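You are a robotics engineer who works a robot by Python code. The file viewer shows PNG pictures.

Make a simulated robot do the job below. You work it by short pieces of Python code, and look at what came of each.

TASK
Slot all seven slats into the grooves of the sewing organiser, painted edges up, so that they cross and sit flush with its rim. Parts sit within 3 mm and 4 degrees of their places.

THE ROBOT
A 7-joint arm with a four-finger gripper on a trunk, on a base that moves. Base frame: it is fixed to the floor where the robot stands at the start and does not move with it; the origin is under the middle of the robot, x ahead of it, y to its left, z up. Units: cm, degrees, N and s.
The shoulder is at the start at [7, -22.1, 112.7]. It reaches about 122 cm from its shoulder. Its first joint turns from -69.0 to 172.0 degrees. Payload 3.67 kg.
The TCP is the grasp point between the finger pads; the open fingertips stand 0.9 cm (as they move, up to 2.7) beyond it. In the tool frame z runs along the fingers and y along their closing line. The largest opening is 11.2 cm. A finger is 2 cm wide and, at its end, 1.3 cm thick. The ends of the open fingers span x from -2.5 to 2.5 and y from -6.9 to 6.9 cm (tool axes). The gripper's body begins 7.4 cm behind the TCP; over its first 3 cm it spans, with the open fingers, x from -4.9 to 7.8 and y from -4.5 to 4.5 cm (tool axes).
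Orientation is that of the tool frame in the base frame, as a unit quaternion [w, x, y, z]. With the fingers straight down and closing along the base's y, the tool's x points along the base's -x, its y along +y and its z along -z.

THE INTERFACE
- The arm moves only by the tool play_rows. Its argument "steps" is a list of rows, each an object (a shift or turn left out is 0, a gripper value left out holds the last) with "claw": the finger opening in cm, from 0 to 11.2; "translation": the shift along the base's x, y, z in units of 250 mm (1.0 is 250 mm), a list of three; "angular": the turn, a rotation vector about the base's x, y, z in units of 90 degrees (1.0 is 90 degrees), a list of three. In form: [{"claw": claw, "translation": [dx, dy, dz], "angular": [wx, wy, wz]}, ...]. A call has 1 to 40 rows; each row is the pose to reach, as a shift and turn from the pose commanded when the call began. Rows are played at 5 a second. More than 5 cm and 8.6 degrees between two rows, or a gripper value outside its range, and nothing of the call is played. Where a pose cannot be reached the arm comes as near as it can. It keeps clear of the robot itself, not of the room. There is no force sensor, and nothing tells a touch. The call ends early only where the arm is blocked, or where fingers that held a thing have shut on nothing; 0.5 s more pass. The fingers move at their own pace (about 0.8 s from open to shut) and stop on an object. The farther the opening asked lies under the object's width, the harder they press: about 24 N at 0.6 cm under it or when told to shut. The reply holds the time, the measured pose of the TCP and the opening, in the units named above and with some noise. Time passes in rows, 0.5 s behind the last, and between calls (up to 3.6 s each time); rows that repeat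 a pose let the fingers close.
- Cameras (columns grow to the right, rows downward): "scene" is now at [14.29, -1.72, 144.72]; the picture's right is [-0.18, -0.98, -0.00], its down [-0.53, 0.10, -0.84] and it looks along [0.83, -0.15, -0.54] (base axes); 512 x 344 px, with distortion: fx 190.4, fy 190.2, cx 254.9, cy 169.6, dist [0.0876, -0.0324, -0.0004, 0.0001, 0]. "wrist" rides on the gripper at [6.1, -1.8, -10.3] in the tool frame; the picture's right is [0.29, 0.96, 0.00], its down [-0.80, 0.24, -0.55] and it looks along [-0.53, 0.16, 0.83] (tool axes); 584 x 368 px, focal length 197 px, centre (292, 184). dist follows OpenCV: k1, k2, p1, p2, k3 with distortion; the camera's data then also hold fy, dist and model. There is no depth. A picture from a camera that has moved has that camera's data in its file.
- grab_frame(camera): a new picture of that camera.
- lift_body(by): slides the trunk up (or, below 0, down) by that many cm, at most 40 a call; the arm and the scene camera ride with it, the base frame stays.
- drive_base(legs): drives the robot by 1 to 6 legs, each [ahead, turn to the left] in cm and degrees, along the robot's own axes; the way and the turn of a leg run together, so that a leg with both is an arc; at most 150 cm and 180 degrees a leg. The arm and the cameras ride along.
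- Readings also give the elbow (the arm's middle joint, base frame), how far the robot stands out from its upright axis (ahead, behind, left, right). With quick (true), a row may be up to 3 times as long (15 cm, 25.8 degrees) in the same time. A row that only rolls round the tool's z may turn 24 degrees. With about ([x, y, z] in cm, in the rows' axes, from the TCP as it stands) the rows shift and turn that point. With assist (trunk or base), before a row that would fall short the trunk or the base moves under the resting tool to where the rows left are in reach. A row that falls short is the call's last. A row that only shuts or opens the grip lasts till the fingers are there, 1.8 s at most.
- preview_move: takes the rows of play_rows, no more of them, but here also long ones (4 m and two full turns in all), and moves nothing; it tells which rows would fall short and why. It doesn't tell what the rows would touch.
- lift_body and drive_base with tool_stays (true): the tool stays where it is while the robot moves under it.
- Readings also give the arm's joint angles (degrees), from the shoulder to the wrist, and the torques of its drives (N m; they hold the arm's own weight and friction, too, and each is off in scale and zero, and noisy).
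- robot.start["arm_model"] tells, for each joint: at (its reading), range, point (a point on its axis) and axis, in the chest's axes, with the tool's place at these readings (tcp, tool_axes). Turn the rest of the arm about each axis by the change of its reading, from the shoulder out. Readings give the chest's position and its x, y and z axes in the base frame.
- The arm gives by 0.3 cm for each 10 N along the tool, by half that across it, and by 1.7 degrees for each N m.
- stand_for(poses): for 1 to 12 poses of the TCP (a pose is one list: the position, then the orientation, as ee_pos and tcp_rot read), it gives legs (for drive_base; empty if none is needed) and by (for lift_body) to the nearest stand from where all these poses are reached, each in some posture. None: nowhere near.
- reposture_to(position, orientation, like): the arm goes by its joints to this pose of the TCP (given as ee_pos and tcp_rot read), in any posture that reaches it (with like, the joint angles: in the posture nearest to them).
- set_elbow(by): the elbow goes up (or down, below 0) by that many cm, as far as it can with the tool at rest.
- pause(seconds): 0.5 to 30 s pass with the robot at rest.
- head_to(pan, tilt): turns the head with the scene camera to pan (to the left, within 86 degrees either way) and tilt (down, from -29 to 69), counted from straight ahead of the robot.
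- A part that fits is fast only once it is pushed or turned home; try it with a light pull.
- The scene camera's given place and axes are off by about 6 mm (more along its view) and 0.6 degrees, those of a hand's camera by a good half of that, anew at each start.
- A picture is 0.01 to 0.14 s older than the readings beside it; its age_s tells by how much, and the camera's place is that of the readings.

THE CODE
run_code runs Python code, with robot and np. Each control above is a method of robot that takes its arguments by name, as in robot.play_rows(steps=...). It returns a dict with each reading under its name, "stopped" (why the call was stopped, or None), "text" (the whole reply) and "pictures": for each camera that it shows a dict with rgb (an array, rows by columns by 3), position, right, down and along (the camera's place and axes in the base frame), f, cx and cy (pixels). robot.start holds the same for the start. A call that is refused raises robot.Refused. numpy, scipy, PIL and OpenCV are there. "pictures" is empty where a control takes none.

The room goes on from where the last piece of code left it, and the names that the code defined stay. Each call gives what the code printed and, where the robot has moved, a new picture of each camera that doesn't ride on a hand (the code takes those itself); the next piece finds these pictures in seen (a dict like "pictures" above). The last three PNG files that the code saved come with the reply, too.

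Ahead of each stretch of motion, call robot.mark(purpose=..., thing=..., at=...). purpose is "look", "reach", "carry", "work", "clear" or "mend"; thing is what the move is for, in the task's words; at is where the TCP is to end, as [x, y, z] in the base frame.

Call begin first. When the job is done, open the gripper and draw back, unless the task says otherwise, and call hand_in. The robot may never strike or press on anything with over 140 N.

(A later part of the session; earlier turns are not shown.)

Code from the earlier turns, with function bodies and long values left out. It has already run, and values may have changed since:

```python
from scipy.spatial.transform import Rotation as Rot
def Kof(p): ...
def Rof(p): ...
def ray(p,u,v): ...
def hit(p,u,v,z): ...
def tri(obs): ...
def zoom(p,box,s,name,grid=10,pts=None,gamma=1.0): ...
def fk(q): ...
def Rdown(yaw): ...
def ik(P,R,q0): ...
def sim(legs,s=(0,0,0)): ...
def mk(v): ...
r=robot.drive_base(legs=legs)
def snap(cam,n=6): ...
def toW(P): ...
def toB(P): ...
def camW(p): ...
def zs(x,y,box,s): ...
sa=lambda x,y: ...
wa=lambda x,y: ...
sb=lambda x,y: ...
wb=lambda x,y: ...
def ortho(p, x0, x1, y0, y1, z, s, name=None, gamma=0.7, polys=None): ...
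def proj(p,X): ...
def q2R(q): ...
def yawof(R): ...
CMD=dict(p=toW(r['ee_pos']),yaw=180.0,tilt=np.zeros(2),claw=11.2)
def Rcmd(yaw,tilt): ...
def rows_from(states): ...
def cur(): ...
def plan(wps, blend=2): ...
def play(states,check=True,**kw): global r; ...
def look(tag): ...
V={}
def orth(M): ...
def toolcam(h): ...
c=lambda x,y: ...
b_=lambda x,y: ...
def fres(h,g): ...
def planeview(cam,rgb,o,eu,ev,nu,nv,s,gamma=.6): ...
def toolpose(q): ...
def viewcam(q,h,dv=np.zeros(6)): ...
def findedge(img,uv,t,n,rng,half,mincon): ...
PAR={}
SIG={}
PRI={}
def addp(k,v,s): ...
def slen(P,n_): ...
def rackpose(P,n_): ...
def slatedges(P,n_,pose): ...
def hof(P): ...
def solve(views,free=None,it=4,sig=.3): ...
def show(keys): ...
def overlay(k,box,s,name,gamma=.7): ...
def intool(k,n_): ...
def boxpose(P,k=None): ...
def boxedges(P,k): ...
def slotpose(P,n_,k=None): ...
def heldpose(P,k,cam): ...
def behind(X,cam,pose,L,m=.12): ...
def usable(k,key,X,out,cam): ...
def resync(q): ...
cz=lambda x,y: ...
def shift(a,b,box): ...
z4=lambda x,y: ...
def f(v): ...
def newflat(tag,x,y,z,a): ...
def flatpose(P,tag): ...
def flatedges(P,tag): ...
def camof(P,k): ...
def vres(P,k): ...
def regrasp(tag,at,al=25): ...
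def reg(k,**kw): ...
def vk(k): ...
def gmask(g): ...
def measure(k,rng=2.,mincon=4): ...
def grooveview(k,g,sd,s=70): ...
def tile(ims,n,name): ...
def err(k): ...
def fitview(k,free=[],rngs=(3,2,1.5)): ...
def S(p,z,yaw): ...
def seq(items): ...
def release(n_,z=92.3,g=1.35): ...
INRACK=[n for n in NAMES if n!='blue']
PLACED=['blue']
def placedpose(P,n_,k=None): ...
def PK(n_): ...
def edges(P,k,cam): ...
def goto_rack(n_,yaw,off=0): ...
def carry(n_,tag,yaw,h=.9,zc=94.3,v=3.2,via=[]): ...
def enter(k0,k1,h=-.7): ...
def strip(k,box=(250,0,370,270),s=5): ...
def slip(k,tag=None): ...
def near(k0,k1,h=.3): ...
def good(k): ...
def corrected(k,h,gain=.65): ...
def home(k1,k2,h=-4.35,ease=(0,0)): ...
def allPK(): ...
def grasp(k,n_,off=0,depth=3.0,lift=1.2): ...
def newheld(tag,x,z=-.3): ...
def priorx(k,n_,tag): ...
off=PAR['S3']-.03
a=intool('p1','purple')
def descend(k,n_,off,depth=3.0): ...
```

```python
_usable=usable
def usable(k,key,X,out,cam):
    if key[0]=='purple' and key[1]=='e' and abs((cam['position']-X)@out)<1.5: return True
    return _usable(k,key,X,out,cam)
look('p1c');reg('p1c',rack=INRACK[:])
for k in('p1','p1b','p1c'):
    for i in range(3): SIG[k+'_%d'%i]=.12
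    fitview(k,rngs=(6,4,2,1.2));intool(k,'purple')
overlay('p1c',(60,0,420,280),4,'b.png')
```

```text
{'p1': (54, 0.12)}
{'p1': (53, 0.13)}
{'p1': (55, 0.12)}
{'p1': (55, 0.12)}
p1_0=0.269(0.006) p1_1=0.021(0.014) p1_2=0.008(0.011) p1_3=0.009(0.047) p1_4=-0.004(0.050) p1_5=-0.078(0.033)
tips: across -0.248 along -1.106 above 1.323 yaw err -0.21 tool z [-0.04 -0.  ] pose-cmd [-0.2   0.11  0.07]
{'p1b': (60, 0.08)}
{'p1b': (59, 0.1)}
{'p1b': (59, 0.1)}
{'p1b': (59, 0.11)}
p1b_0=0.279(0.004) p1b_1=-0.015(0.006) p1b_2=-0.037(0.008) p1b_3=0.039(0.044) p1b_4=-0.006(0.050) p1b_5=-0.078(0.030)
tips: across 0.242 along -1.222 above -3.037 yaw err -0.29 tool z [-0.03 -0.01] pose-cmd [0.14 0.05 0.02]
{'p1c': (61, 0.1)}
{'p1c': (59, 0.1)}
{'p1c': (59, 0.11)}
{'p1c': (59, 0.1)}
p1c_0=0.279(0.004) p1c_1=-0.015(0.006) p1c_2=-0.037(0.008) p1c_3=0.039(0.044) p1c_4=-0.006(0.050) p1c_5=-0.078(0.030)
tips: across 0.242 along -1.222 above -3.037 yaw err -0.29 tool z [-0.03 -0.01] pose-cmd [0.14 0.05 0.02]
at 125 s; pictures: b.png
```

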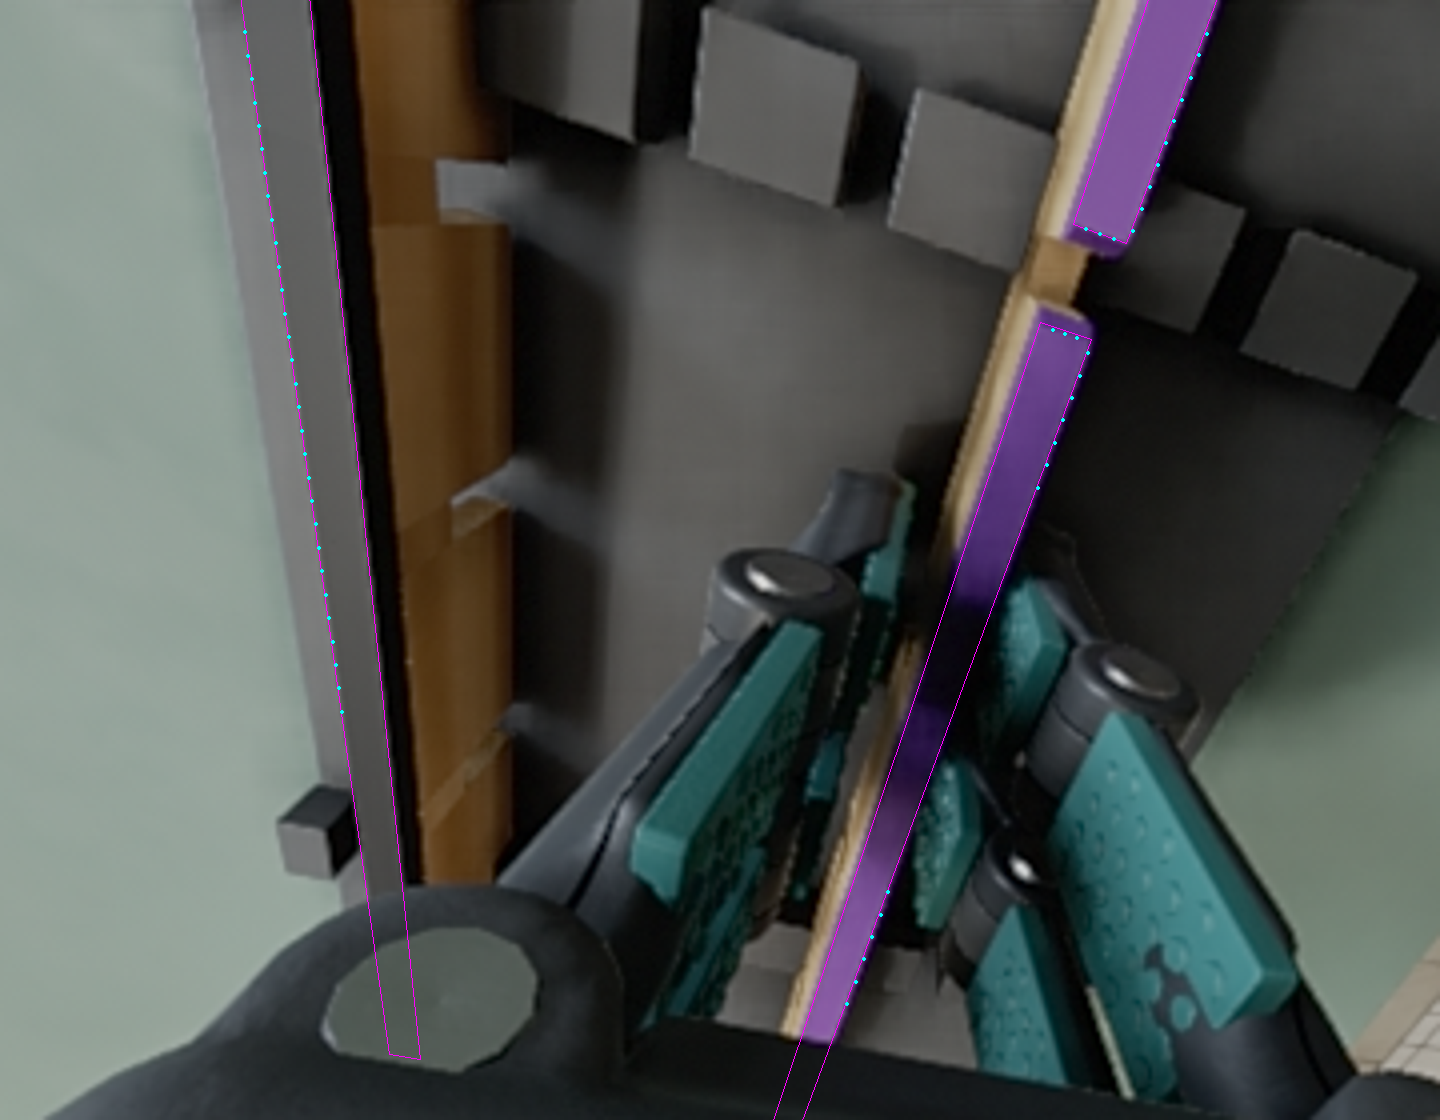

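```python
def closelift(k,n_,off):
    cam=camof(PAR,k);c_,ex,ey=rackpose(PAR,n_);tip=cam['P']+cam['R']@np.array([0,0,2.7]);d=c_+off*ey-tip
    a=cur();a[:2]+=d[:2]*.65;b=a.copy();b[6]=0;c1=b.copy();c1[2]+=.42;c2=b.copy();c2[2]+=1.2
    play(np.vstack([a,b,c1,c2]))
closelift('p1c','purple',off);INRACK.remove('purple')
look('p2');HK=newheld('Hp',-1.22);reg('p2',rack=INRACK[:],held=('purple',-1,'Hp'));fitview('p2',HK,rngs=(4,2,1.2));slip('p2');priorx('p2','purple','Hp');overlay('p2',(60,0,420,280),4,'b.png')
```

```text
rows 4 t 126.7 cmd [ 56.04  20.48  88.08 266.     0.     0.     0.  ] 
  meas-cmd [ 0.16 -0.06  0.02] rot [ 0.09 -0.13 -0.13] grip 0.59 stopped None 
  q [116.6, 2.4, 61.2, 107.5, -69.1, -58.1, 6.2] tq [31.3, 9.18, 15.93, -4.78, -0.43, 0.0, -0.33] chest [101.35, 48.51, 112.93]
{'p2': (67, 0.12)}
{'p2': (65, 0.09)}
{'p2': (63, 0.1)}
Hpx=-1.170(0.009) Hpy=-0.007(0.015) Hpz=-0.252(0.082) Hpp=-0.051(0.241) Hpw=0.070(0.045) p2_0=0.177(0.027) p2_1=0.025(0.050) p2_2=0.078(0.043) p2_3=0.046(0.046) p2_4=-0.010(0.050) p2_5=-0.075(0.039)
held residual px: ends [ 0.38 -0.06 -0.22] sides n 26 rms 0.1
from rack [-1.39  0.07 -0.36] seen -1.17 -0.252
{'p2': (63, 0.1)}
Hpx=-1.173(0.008) Hpy=-0.021(0.008) Hpz=-0.334(0.038) Hpp=-0.050(0.179) Hpw=0.066(0.040)
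at 127 s; pictures: scene, b.png
```

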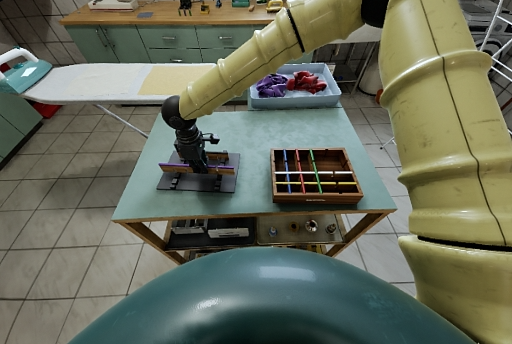

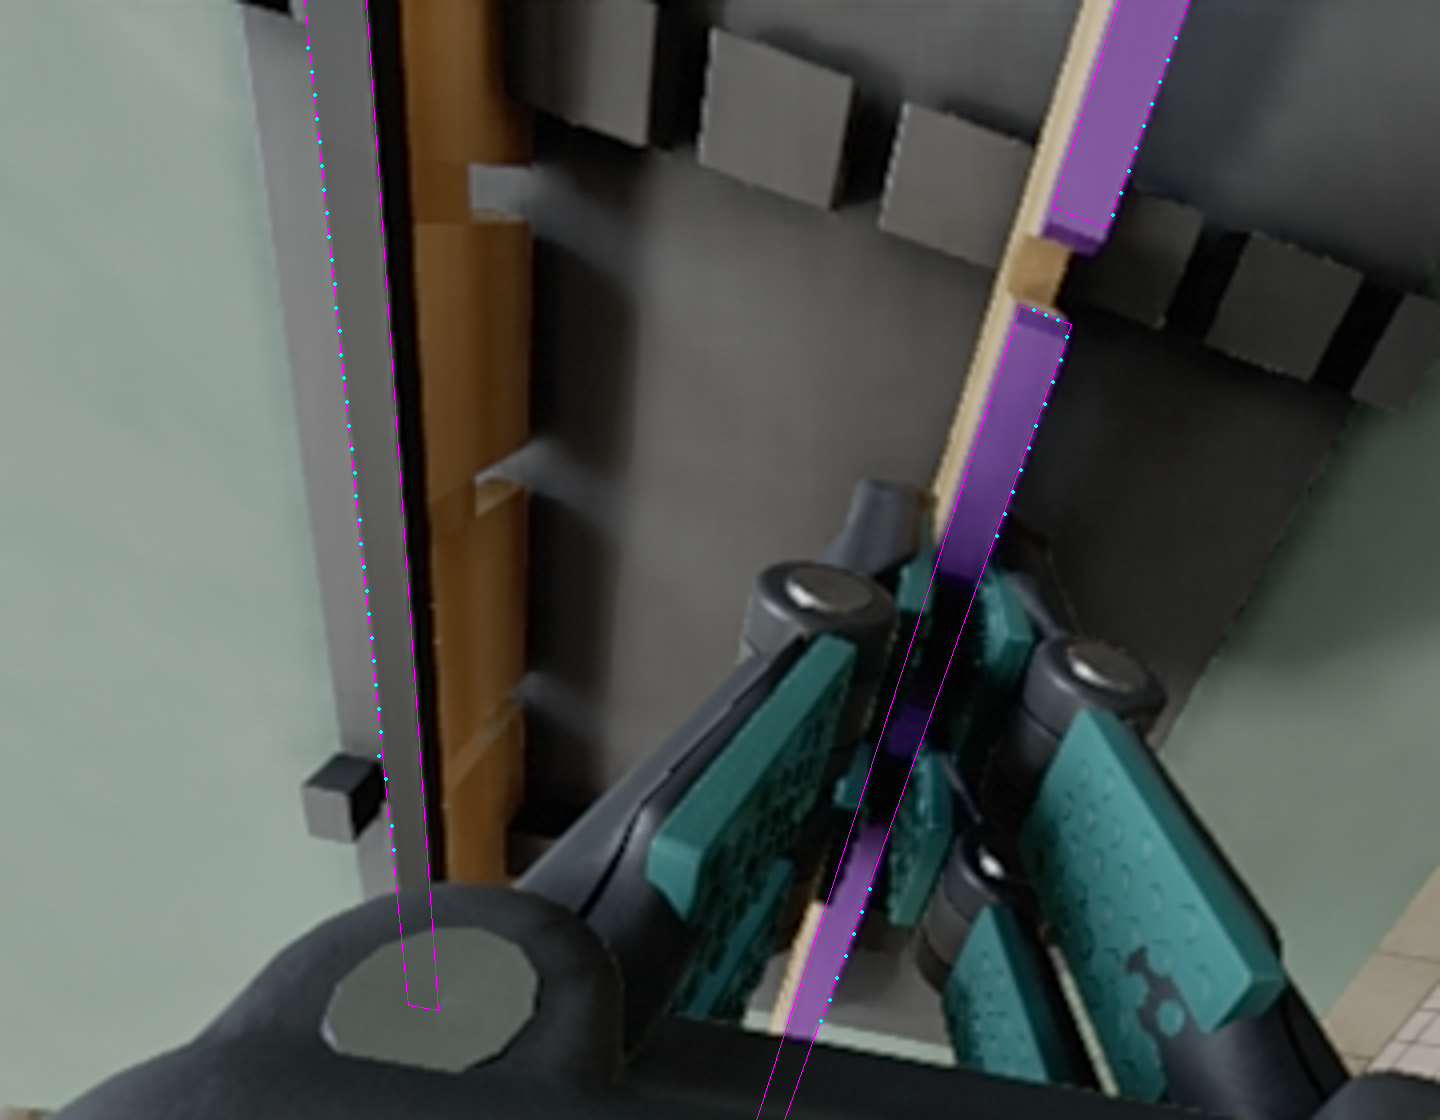

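```python
PAR['Hpx']=-1.31;PRI['Hpx']=-1.3;SIG['Hpx']=.1;fitview('p2',HK,rngs=(1.2,1.0));slip('p2');overlay('p2',(300,30,360,110),10,'b.png')
carry('purple','Hp',270,h=.8)
look('p3');reg('p3',box=True,placed=PLACED[:],held=('purple',-1,'Hp'))
for i in range(3): SIG['p3_%d'%i]=.12
fitview('p3',rngs=(4,2,1.2));solve(['p2','p3','g7'],free=HK+vk('p3')+allPK());show(HK+allPK());err('p3');slip('p3');overlay('p3',(0,0,584,300),3,'a.png')
```

```text
{'p2': (65, 0.12)}
{'p2': (65, 0.11)}
Hpx=-1.301(0.006) Hpy=-0.027(0.008) Hpz=-0.363(0.037) Hpp=0.009(0.179) Hpw=0.055(0.041) p2_0=0.177(0.027) p2_1=0.025(0.050) p2_2=0.078(0.043) p2_3=0.046(0.046) p2_4=-0.010(0.050) p2_5=-0.075(0.039)
held residual px: ends [-0.2  -0.18 -0.22  0.9   0.88  0.89] sides n 25 rms 0.06
rows 19 t 131.0 cmd [ 58.41 -20.58  92.45 269.56   0.     0.     0.  ] 
  meas-cmd [ 0.11 -0.26 -0.  ] rot [-0.2   0.26 -0.02] grip 0.59 stopped None 
  q [127.4, 49.2, 47.9, 126.4, -77.0, -67.3, -23.8] tq [26.04, -16.59, 16.67, -3.21, -0.48, 0.13, -0.29] chest [101.33, 48.54, 112.65]
{'p3': (240, 0.28)}
{'p3': (240, 0.28)}
{'p3': (238, 0.28)}
p3_0=0.094(0.005) p3_1=0.149(0.008) p3_2=-0.017(0.006) p3_3=-0.053(0.031) p3_4=0.128(0.031) p3_5=0.077(0.021)
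{'p2': (65, 0.21), 'p3': (238, 0.11), 'g7': (278, 0.06)}
Hpx=-1.302(0.004) Hpy=-0.026(0.007) Hpz=-0.389(0.036) Hpp=0.063(0.175) Hpw=0.051(0.037) bluePx=0.017(0.027) bluePy=-0.017(0.012) bluePz=-0.011(0.035) bluePp=-0.048(0.159) bluePw=-0.037(0.120) yellowPx=-0.015(0.004) yellowPy=-0.001(0.008) yellowPz=0.021(0.011) yellowPp=-0.050(0.057) yellowPw=0.041(0.031) redPx=-0.064(0.018) redPy=-0.099(0.022) redPz=0.062(0.033) redPp=0.043(0.172) redPw=-0.048(0.104) whitePx=-0.008(0.003) whitePy=0.007(0.010) whitePz=0.021(0.013) whitePp=-0.015(0.072) whitePw=-0.052(0.022) greenPx=-0.050(0.008) greenPy=0.082(0.026) greenPz=0.064(0.032) greenPp=0.056(0.199) greenPw=-0.049(0.078)
purple bottom edge off slot: dx 0.023 dy -0.120 height 0.863 yaw 0.02 | tool tilt [-0.21  0.27] slat tilt [-0.27  0.27] pose-cmd [ 0.04 -0.1   0.04]
held residual px: ends [-0.21 -0.28 -0.15  0.81  0.81  0.79] sides n 25 rms 0.15
at 131 s; pictures: scene, b.png, a.png
```

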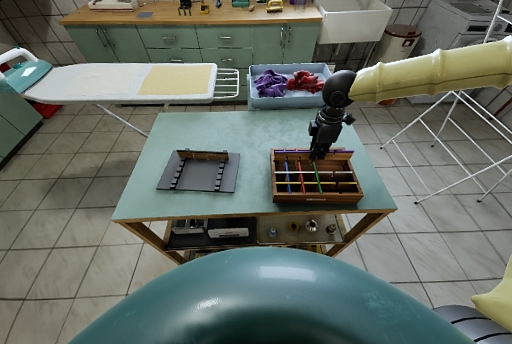

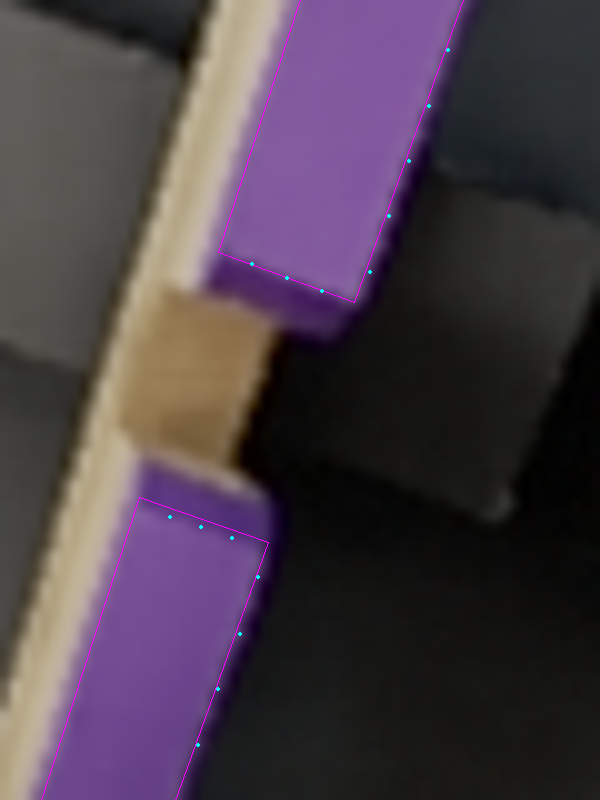

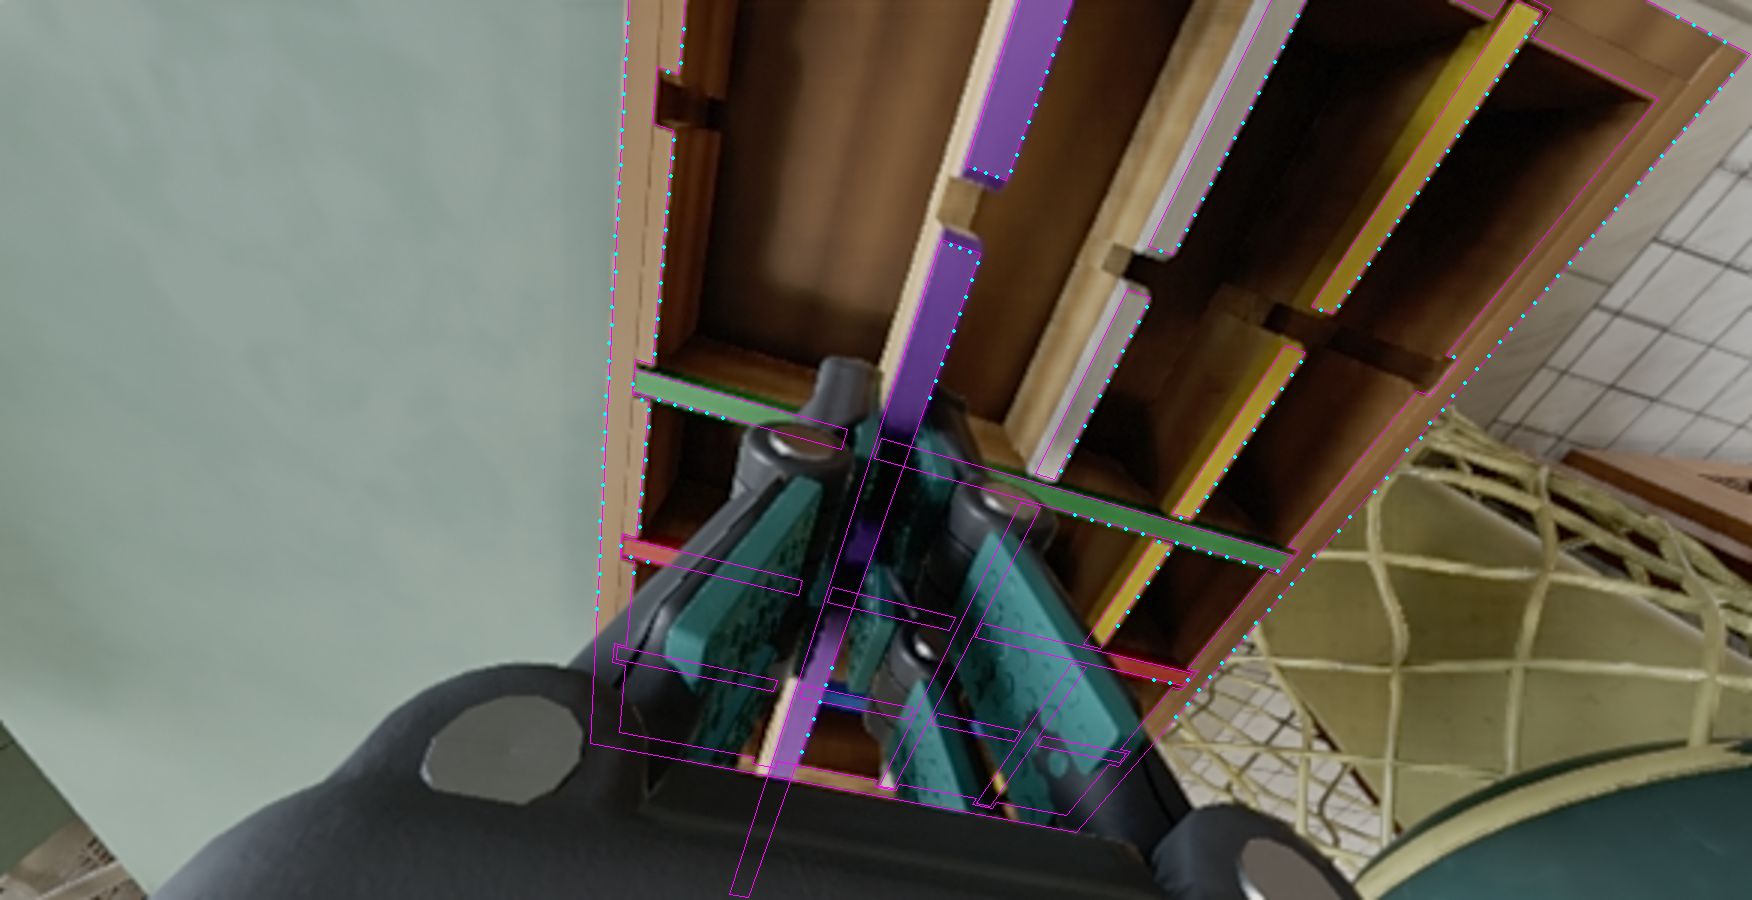

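```python
_reg=reg
def reg(k,**kw):
    _reg(k,**kw)
    for i in range(3): SIG[k+'_%d'%i]=.12
def mid(k0,k1,h=-1.9):
    d=err(k0)[0];play(plan([dict(d=[0,0,h-d[2]],v=.45)],blend=.01))
    look(k1);reg(k1,**{a:V[k0].get(a,[]) for a in('rack','box','placed','held')});fitview(k1);d=err(k1)[0];slip(k1)
    return abs(d[2]-h)<.2 and not r['stopped']
near('p3','p4')
if good('p4'):
    ok=enter('p4','p5');print(ok);overlay('p5',(0,0,584,300),3,'a.png')
    if ok and abs(r['joint torques'][5])<.8: print(mid('p5','p6'));overlay('p6',(0,0,584,300),3,'a.png')
```

```text
purple bottom edge off slot: dx 0.023 dy -0.120 height 0.863 yaw 0.02 | tool tilt [-0.21  0.27] slat tilt [-0.27  0.27] pose-cmd [ 0.04 -0.1   0.04]
rows 3 t 131.9 cmd [ 58.4  -20.49  91.89 269.56   0.     0.     0.  ] 
  meas-cmd [ 0.   -0.22 -0.06] rot [-0.18  0.37 -0.13] grip 0.59 stopped None 
  q [127.0, 49.0, 47.5, 126.6, -77.6, -66.7, -23.4] tq [26.07, -15.86, 16.37, -2.88, -0.45, 0.09, -0.36] chest [101.32, 48.53, 112.65]
{'p4': (238, 0.13)}
{'p4': (239, 0.12)}
{'p4': (239, 0.13)}
p4_0=0.038(0.004) p4_1=0.102(0.006) p4_2=-0.102(0.005) p4_3=-0.092(0.030) p4_4=0.066(0.028) p4_5=0.102(0.019)
purple bottom edge off slot: dx -0.084 dy -0.089 height 0.199 yaw -0.01 | tool tilt [-0.2   0.25] slat tilt [-0.26  0.25] pose-cmd [-0.05 -0.15 -0.06]
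purple bottom edge off slot: dx -0.084 dy -0.089 height 0.199 yaw -0.01 | tool tilt [-0.2   0.25] slat tilt [-0.26  0.25] pose-cmd [-0.05 -0.15 -0.06]
rows 5 t 133.2 cmd [ 58.46 -20.43  90.99 269.56   0.     0.     0.  ] 
  meas-cmd [-0.02 -0.12  0.03] rot [ 0.47  0.05 -0.13] grip 0.59 stopped None 
  q [126.5, 48.9, 47.1, 126.6, -78.3, -65.6, -23.2] tq [23.94, -17.52, 15.5, -1.25, -0.07, 0.59, -0.25] chest [101.3, 48.51, 112.66]
{'p5': (237, 0.13)}
{'p5': (237, 0.11)}
{'p5': (230, 0.1)}
p5_0=0.034(0.004) p5_1=0.067(0.006) p5_2=-0.063(0.005) p5_3=0.024(0.029) p5_4=-0.005(0.027) p5_5=0.057(0.021)
purple bottom edge off slot: dx 0.008 dy 0.066 height -0.570 yaw -0.02 | tool tilt [0.23 0.11] slat tilt [0.17 0.11] pose-cmd [-0.03 -0.09  0.06]
held residual px: ends [-1.44 -0.74 -0.71 -0.93] sides n 20 rms 1.04
False
at 133 s; pictures: scene, a.png
```

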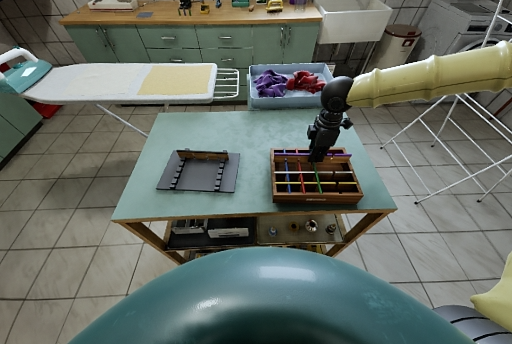

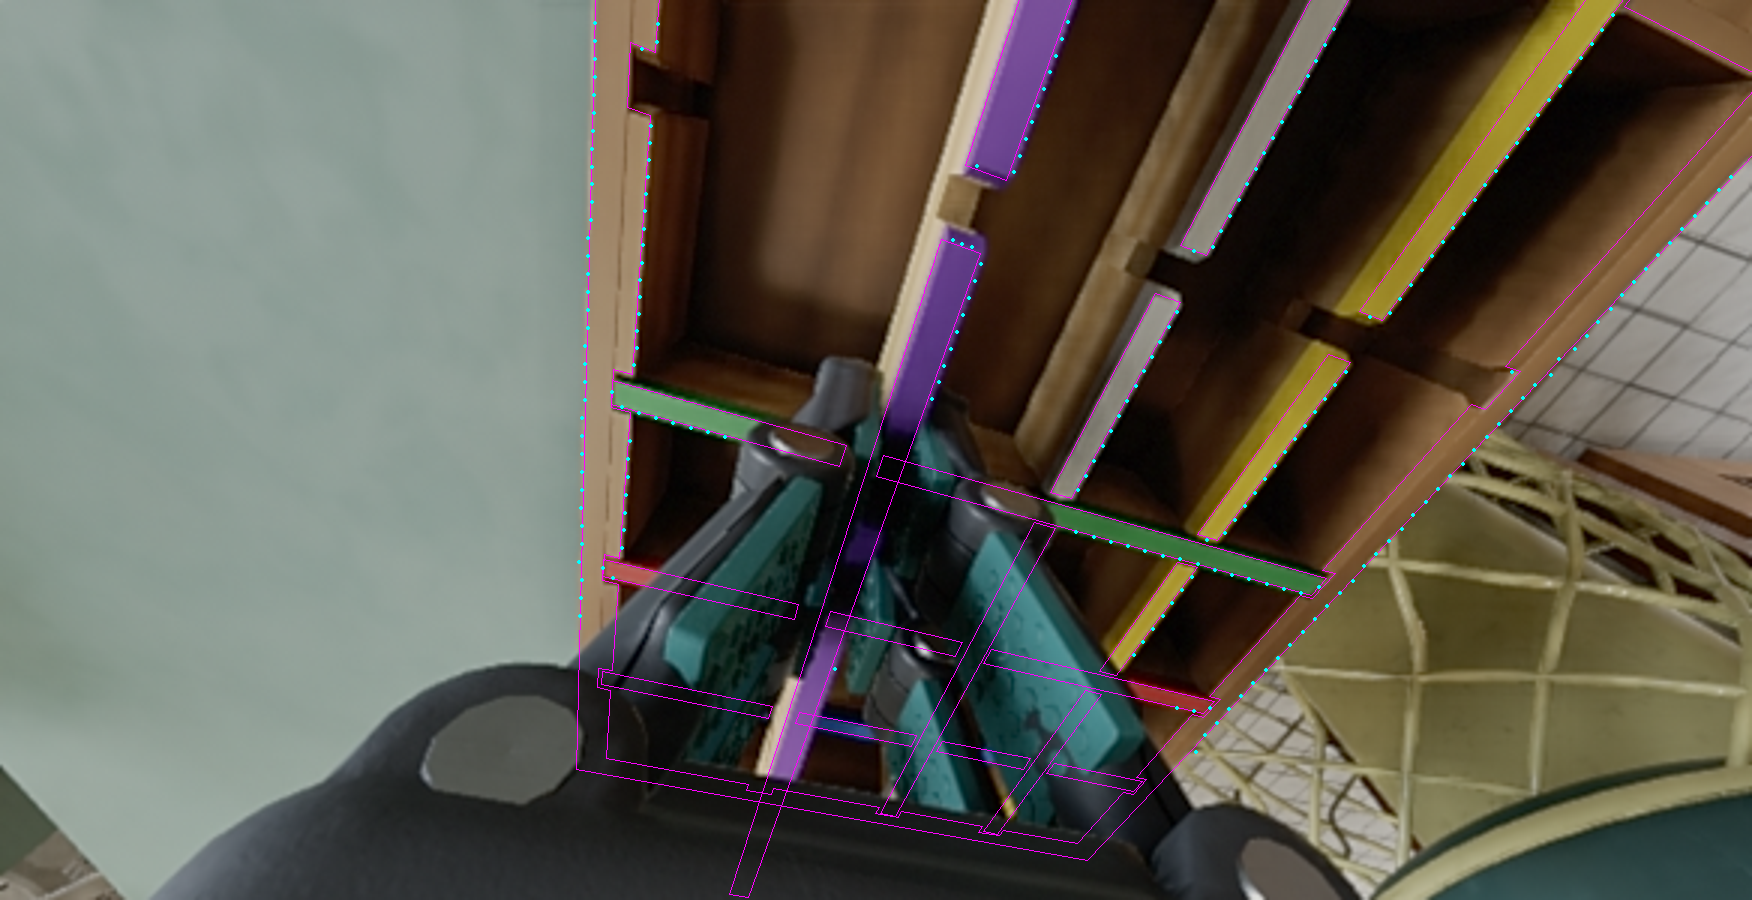

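```python
QK=newheld('Hq',PAR['Hpx']+.05,PAR['Hpz']-.1);SIG['Hqp']=3;SIG['Hqz']=.4;SIG['Hqx']=.3;PRI['Hqy']=PAR['Hpy'];PRI['Hqw']=PAR['Hpw'];SIG['Hqy']=.01;SIG['Hqw']=.04
V['p5']['held']=('purple',-1,'Hq');fitview('p5',QK,rngs=(2.2,1.5,1.2));err('p5');slip('p5')
tile([strip(k) for k in('p4','p5')],2,'a.png');zoom(snap('scene'),(260,125,380,210),11,'b.png',gamma=.7)
```

```text
{'p5': (238, 0.07)}
{'p5': (238, 0.07)}
{'p5': (237, 0.07)}
Hqx=-1.249(0.005) Hqy=-0.027(0.009) Hqz=-0.779(0.052) Hqp=-1.237(0.310) Hqw=0.046(0.039) p5_0=0.035(0.004) p5_1=0.067(0.006) p5_2=-0.063(0.005) p5_3=0.024(0.029) p5_4=0.001(0.027) p5_5=0.057(0.021)
purple bottom edge off slot: dx 0.010 dy 0.109 height -0.150 yaw -0.02 | tool tilt [0.23 0.12] slat tilt [1.47 0.11] pose-cmd [-0.03 -0.09  0.06]
held residual px: ends [-0.06 -0.07  0.03  0.03  0.05  0.04] sides n 26 rms 0.05
at 133 s; pictures: a.png, b.png
```

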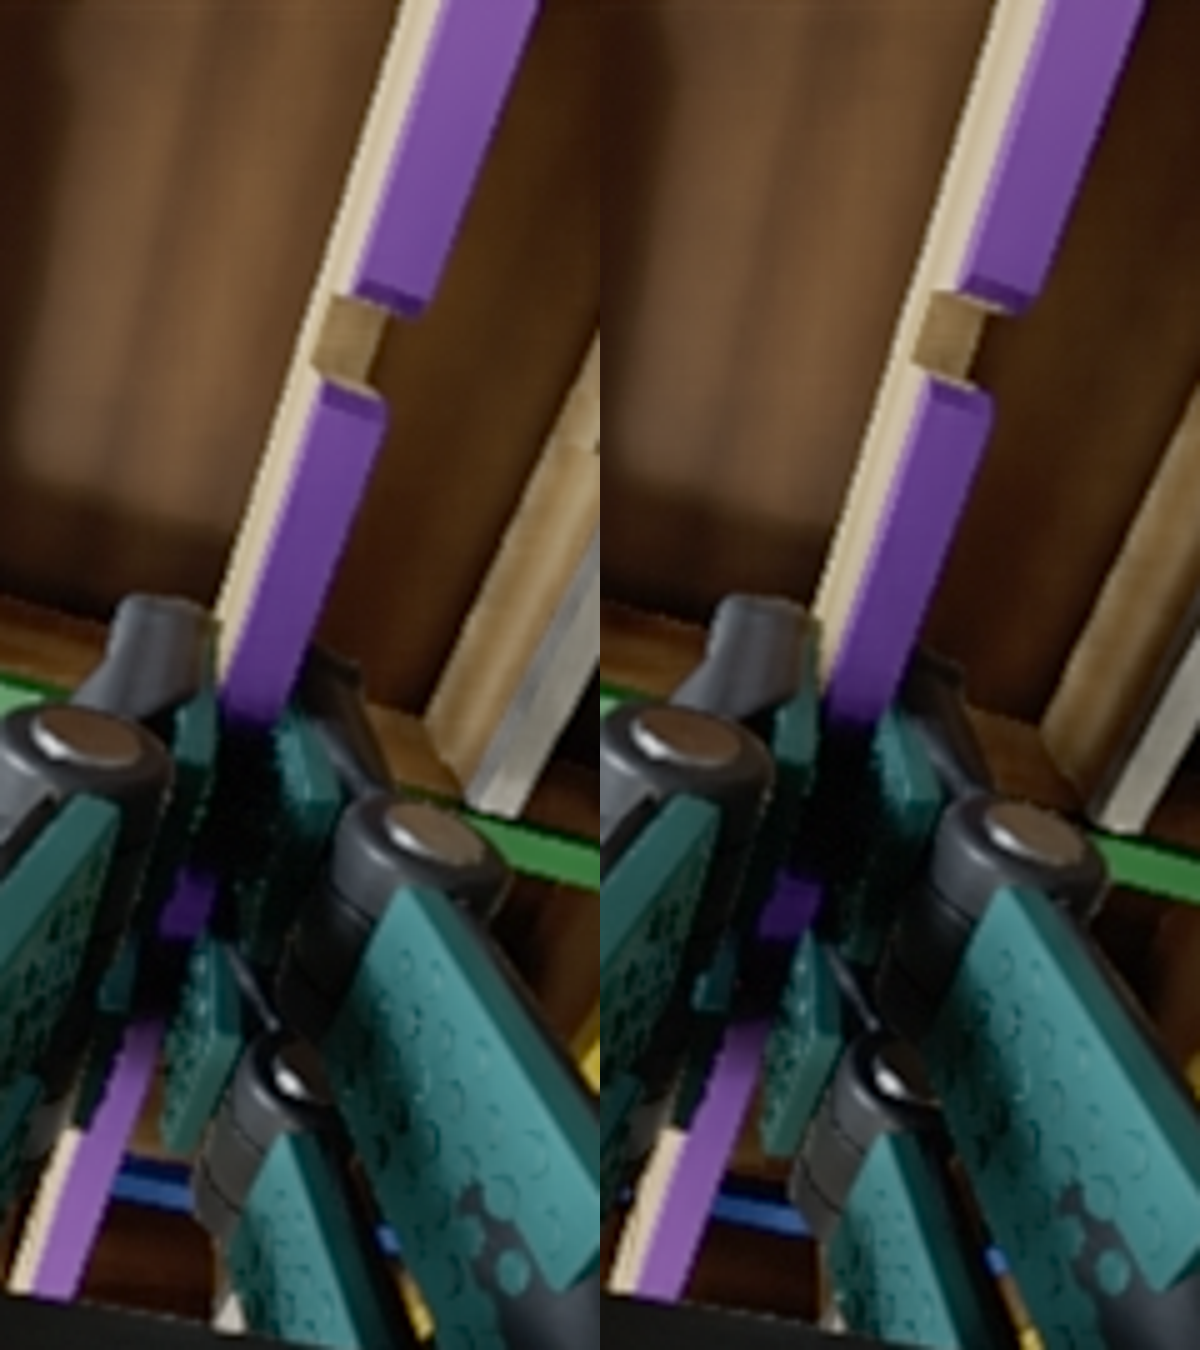

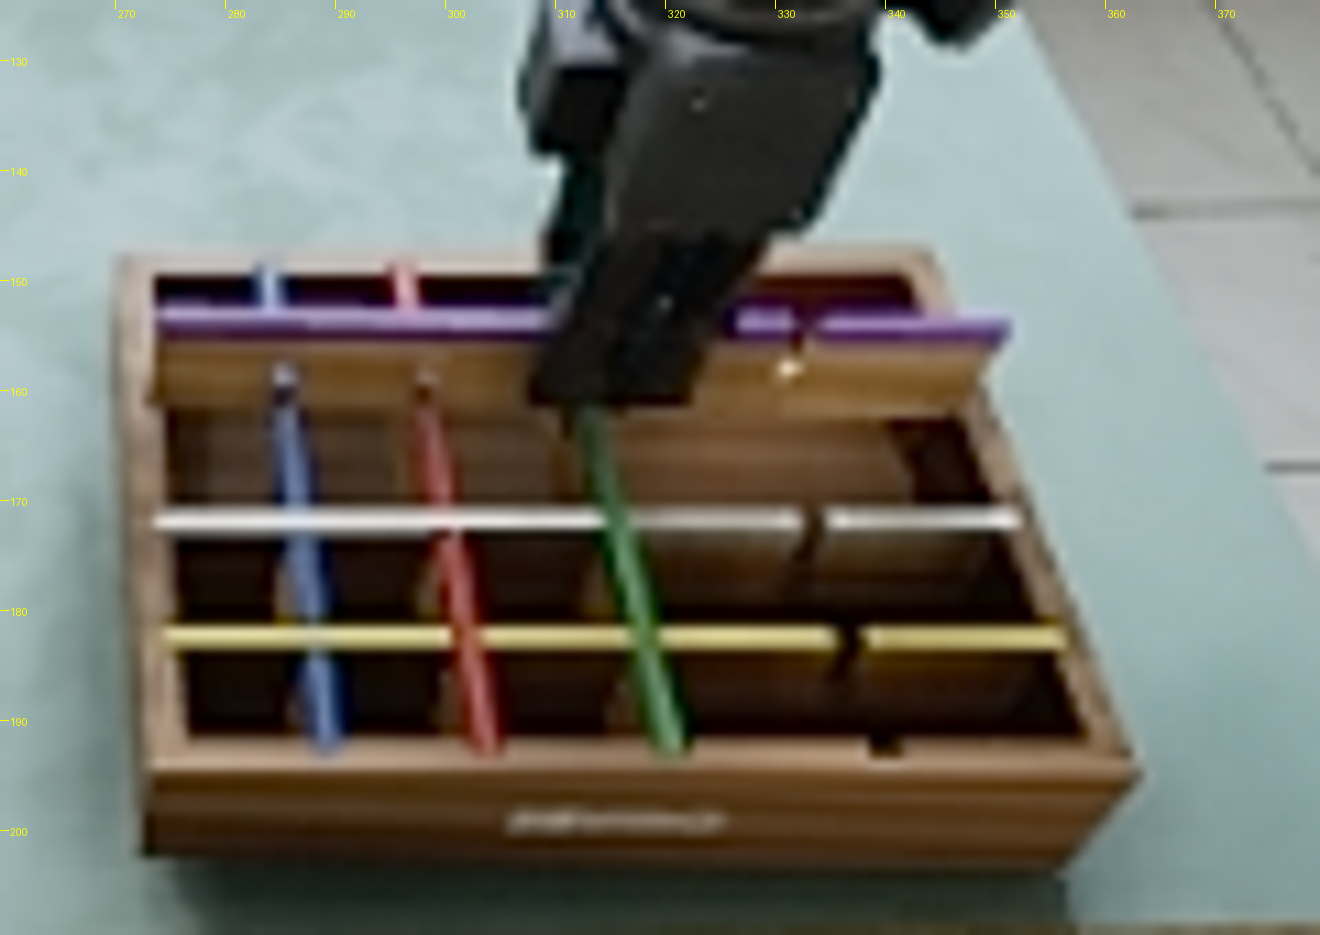

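```python
robot.mark(purpose="mend",thing="purple slat",at=list(map(float,toB([*CMD['p'][:2],86.9]))))
d,ya,tl,bot,cam=err('p5')
piv=bot+np.array([0,-13.3,-.34])
def about(piv,cam,ang):
    dR=Rot.from_rotvec(np.radians([ang,0,0])).as_matrix();arm=cam['P']-piv;return dR@arm-arm
sh=about(piv,cam,-.6);print(sh)
play(plan([dict(d=[0,-.13,.08],n=2),dict(d=sh,tilt=CMD['tilt']+[-.6,0],n=2)],blend=.01))
look('p6');reg('p6',box=True,placed=PLACED[:],held=('purple',-1,'Hq'));fitview('p6');err('p6');slip('p6')
tile([strip(k) for k in('p5','p6')],2,'a.png');zoom(snap('scene'),(260,125,380,210),11,'b.png',gamma=.7)
```

```text
purple bottom edge off slot: dx 0.010 dy 0.109 height -0.150 yaw -0.02 | tool tilt [0.23 0.12] slat tilt [1.47 0.11] pose-cmd [-0.03 -0.09  0.06]
[ 0.    0.04 -0.13]
rows 5 t 134.5 cmd [ 58.46 -20.52  90.95 269.56  -0.6    0.     0.  ] 
  meas-cmd [ 0.13 -0.16  0.11] rot [-0.11 -0.14 -0.02] grip 0.59 stopped None 
  q [126.6, 48.4, 46.8, 126.7, -78.9, -65.9, -22.6] tq [26.17, -15.49, 16.04, -3.08, -0.31, 0.1, -0.38] chest [101.31, 48.52, 112.65]
{'p6': (241, 0.1)}
{'p6': (235, 0.1)}
{'p6': (235, 0.09)}
p6_0=0.156(0.004) p6_1=0.062(0.007) p6_2=0.075(0.005) p6_3=0.006(0.030) p6_4=0.022(0.027) p6_5=0.055(0.021)
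purple bottom edge off slot: dx 0.060 dy -0.009 height -0.262 yaw 0.08 | tool tilt [-0.63 -0.17] slat tilt [ 0.61 -0.17] pose-cmd [ 0.01 -0.07  0.02]
held residual px: ends [-0.09 -0.07 -0.11  0.02  0.04  0.09] sides n 26 rms 0.05
at 134 s; pictures: scene, a.png, b.png
```

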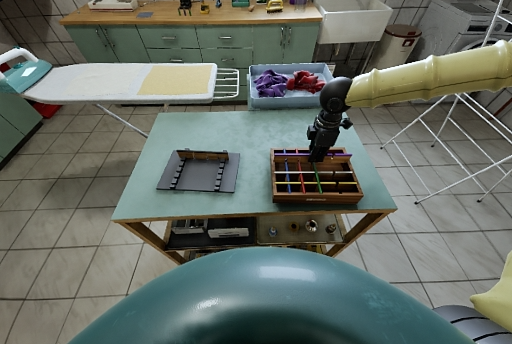

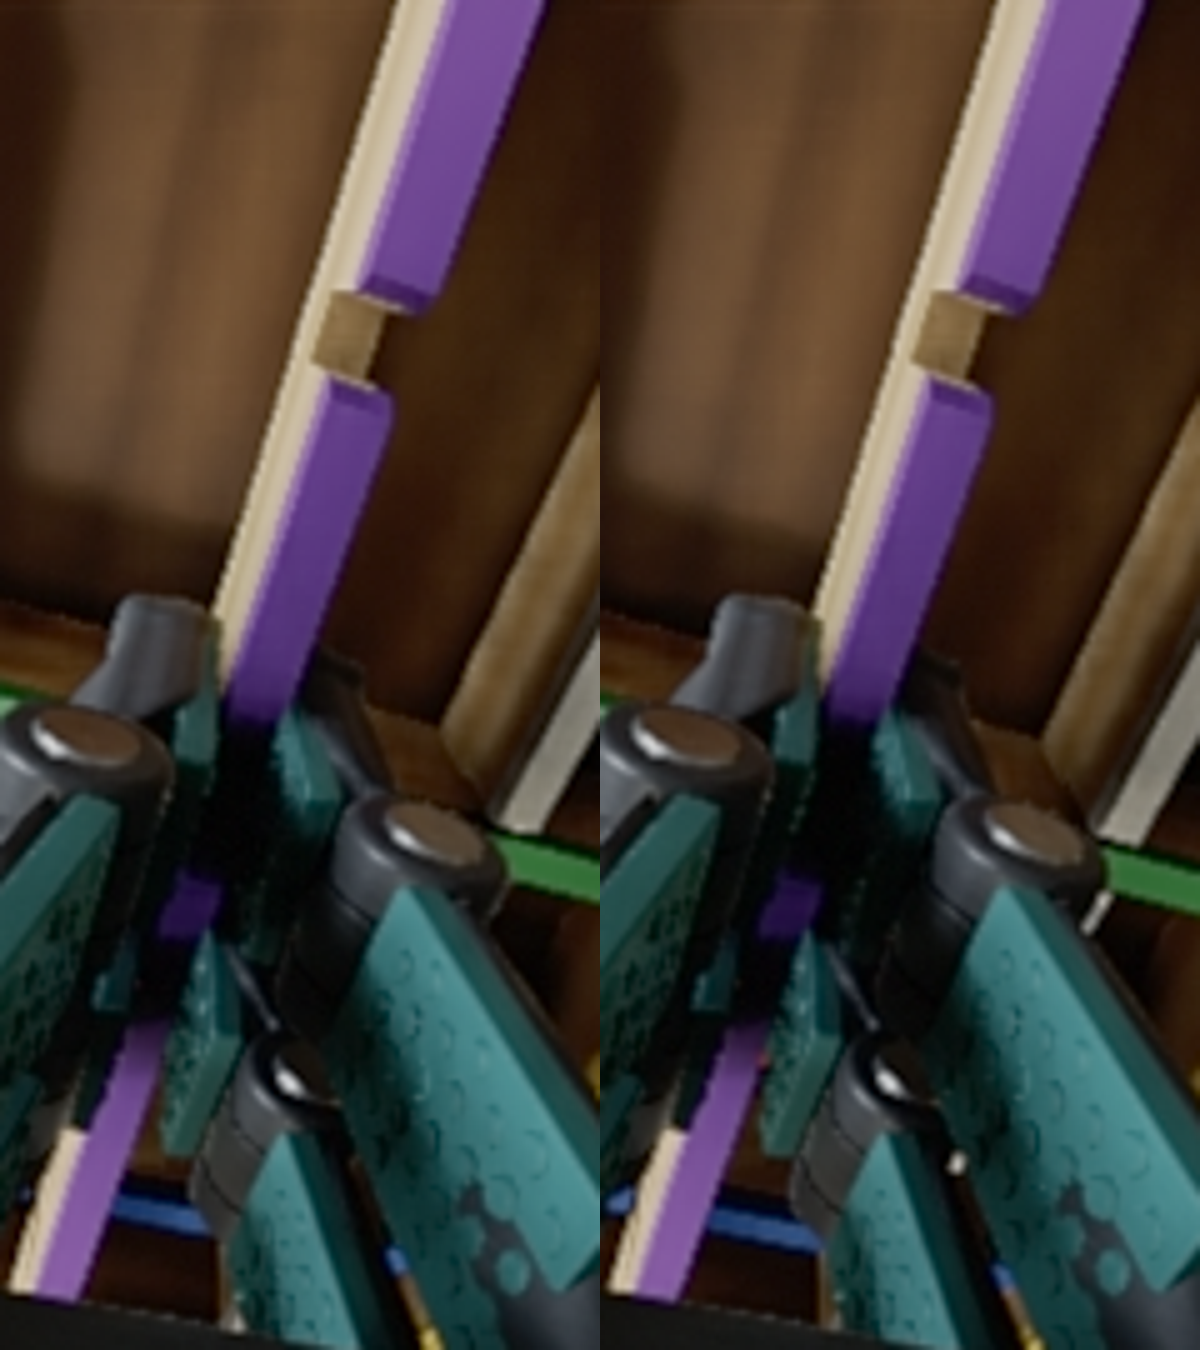

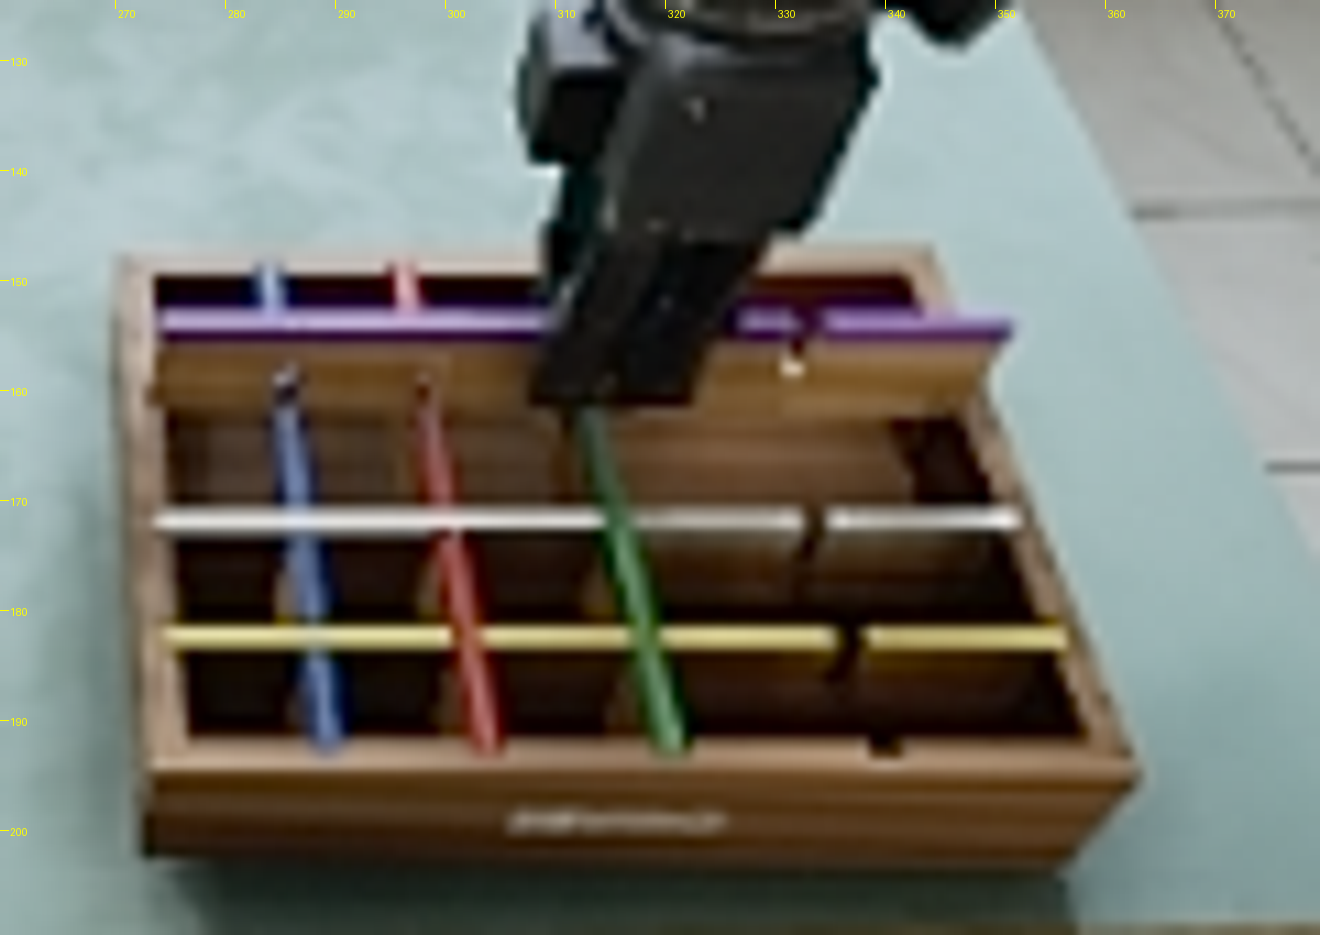

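```python
play(plan([dict(d=[-.02,.02,-.5],tilt=CMD['tilt']+[-.55,0],n=3)],blend=.01))
look('p7');reg('p7',box=True,placed=PLACED[:],held=('purple',-1,'Hq'));fitview('p7');err('p7');ok=slip('p7')
tq=r['joint torques']
if ok and tq[0]>25 and abs(tq[5])<.5:
    robot.mark(purpose="carry",thing="purple slat",at=list(map(float,toB([*CMD['p'][:2],86.9]))))
    print(mid('p7','p8',-1.5));overlay('p8',(0,0,584,300),3,'a.png')
else: tile([strip(k) for k in('p6','p7')],2,'a.png')
```

```text
rows 4 t 135.6 cmd [ 58.44 -20.5   90.45 269.56  -1.15   0.     0.  ] 
  meas-cmd [ 0.06 -0.    0.09] rot [-0.05 -0.3   0.11] grip 0.59 stopped None 
  q [126.3, 47.9, 46.4, 126.7, -79.5, -65.7, -22.0] tq [26.07, -15.05, 16.42, -2.87, -0.53, 0.14, -0.32] chest [101.32, 48.53, 112.65]
{'p7': (238, 0.09)}
{'p7': (237, 0.09)}
{'p7': (237, 0.09)}
p7_0=0.076(0.004) p7_1=0.176(0.006) p7_2=-0.038(0.005) p7_3=-0.079(0.029) p7_4=0.084(0.026) p7_5=0.063(0.021)
purple bottom edge off slot: dx 0.024 dy 0.044 height -0.763 yaw 0.04 | tool tilt [-1.2  -0.25] slat tilt [ 0.04 -0.26] pose-cmd [-0.01  0.    0.03]
held residual px: ends [-0.03 -0.07 -0.13  0.04  0.06  0.03] sides n 26 rms 0.05
purple bottom edge off slot: dx 0.024 dy 0.044 height -0.763 yaw 0.04 | tool tilt [-1.2  -0.25] slat tilt [ 0.04 -0.26] pose-cmd [-0.01  0.    0.03]
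rows 2 t 136.6 cmd [ 58.44 -20.5   89.71 269.56  -1.15   0.     0.  ] 
  meas-cmd [-0.07 -0.05  0.1 ] rot [-0.    0.03 -0.02] grip 0.59 stopped None 
  q [125.9, 47.6, 46.1, 126.7, -79.9, -65.2, -21.9] tq [24.99, -15.4, 15.68, -0.83, 0.0, -0.04, -0.3] chest [101.32, 48.5, 112.66]
{'p8': (241, 0.11)}
{'p8': (241, 0.09)}
{'p8': (241, 0.09)}
p8_0=0.021(0.003) p8_1=0.206(0.006) p8_2=0.001(0.004) p8_3=-0.036(0.028) p8_4=0.061(0.024) p8_5=0.092(0.021)
purple bottom edge off slot: dx 0.009 dy 0.078 height -1.441 yaw 0.04 | tool tilt [-1.27 -0.05] slat tilt [-0.04 -0.06] pose-cmd [-0.02  0.04  0.09]
held residual px: ends [-0.06 -0.07 -0.12  0.02  0.04  0.09] sides n 26 rms 0.14
True
at 137 s; pictures: scene, a.png
```

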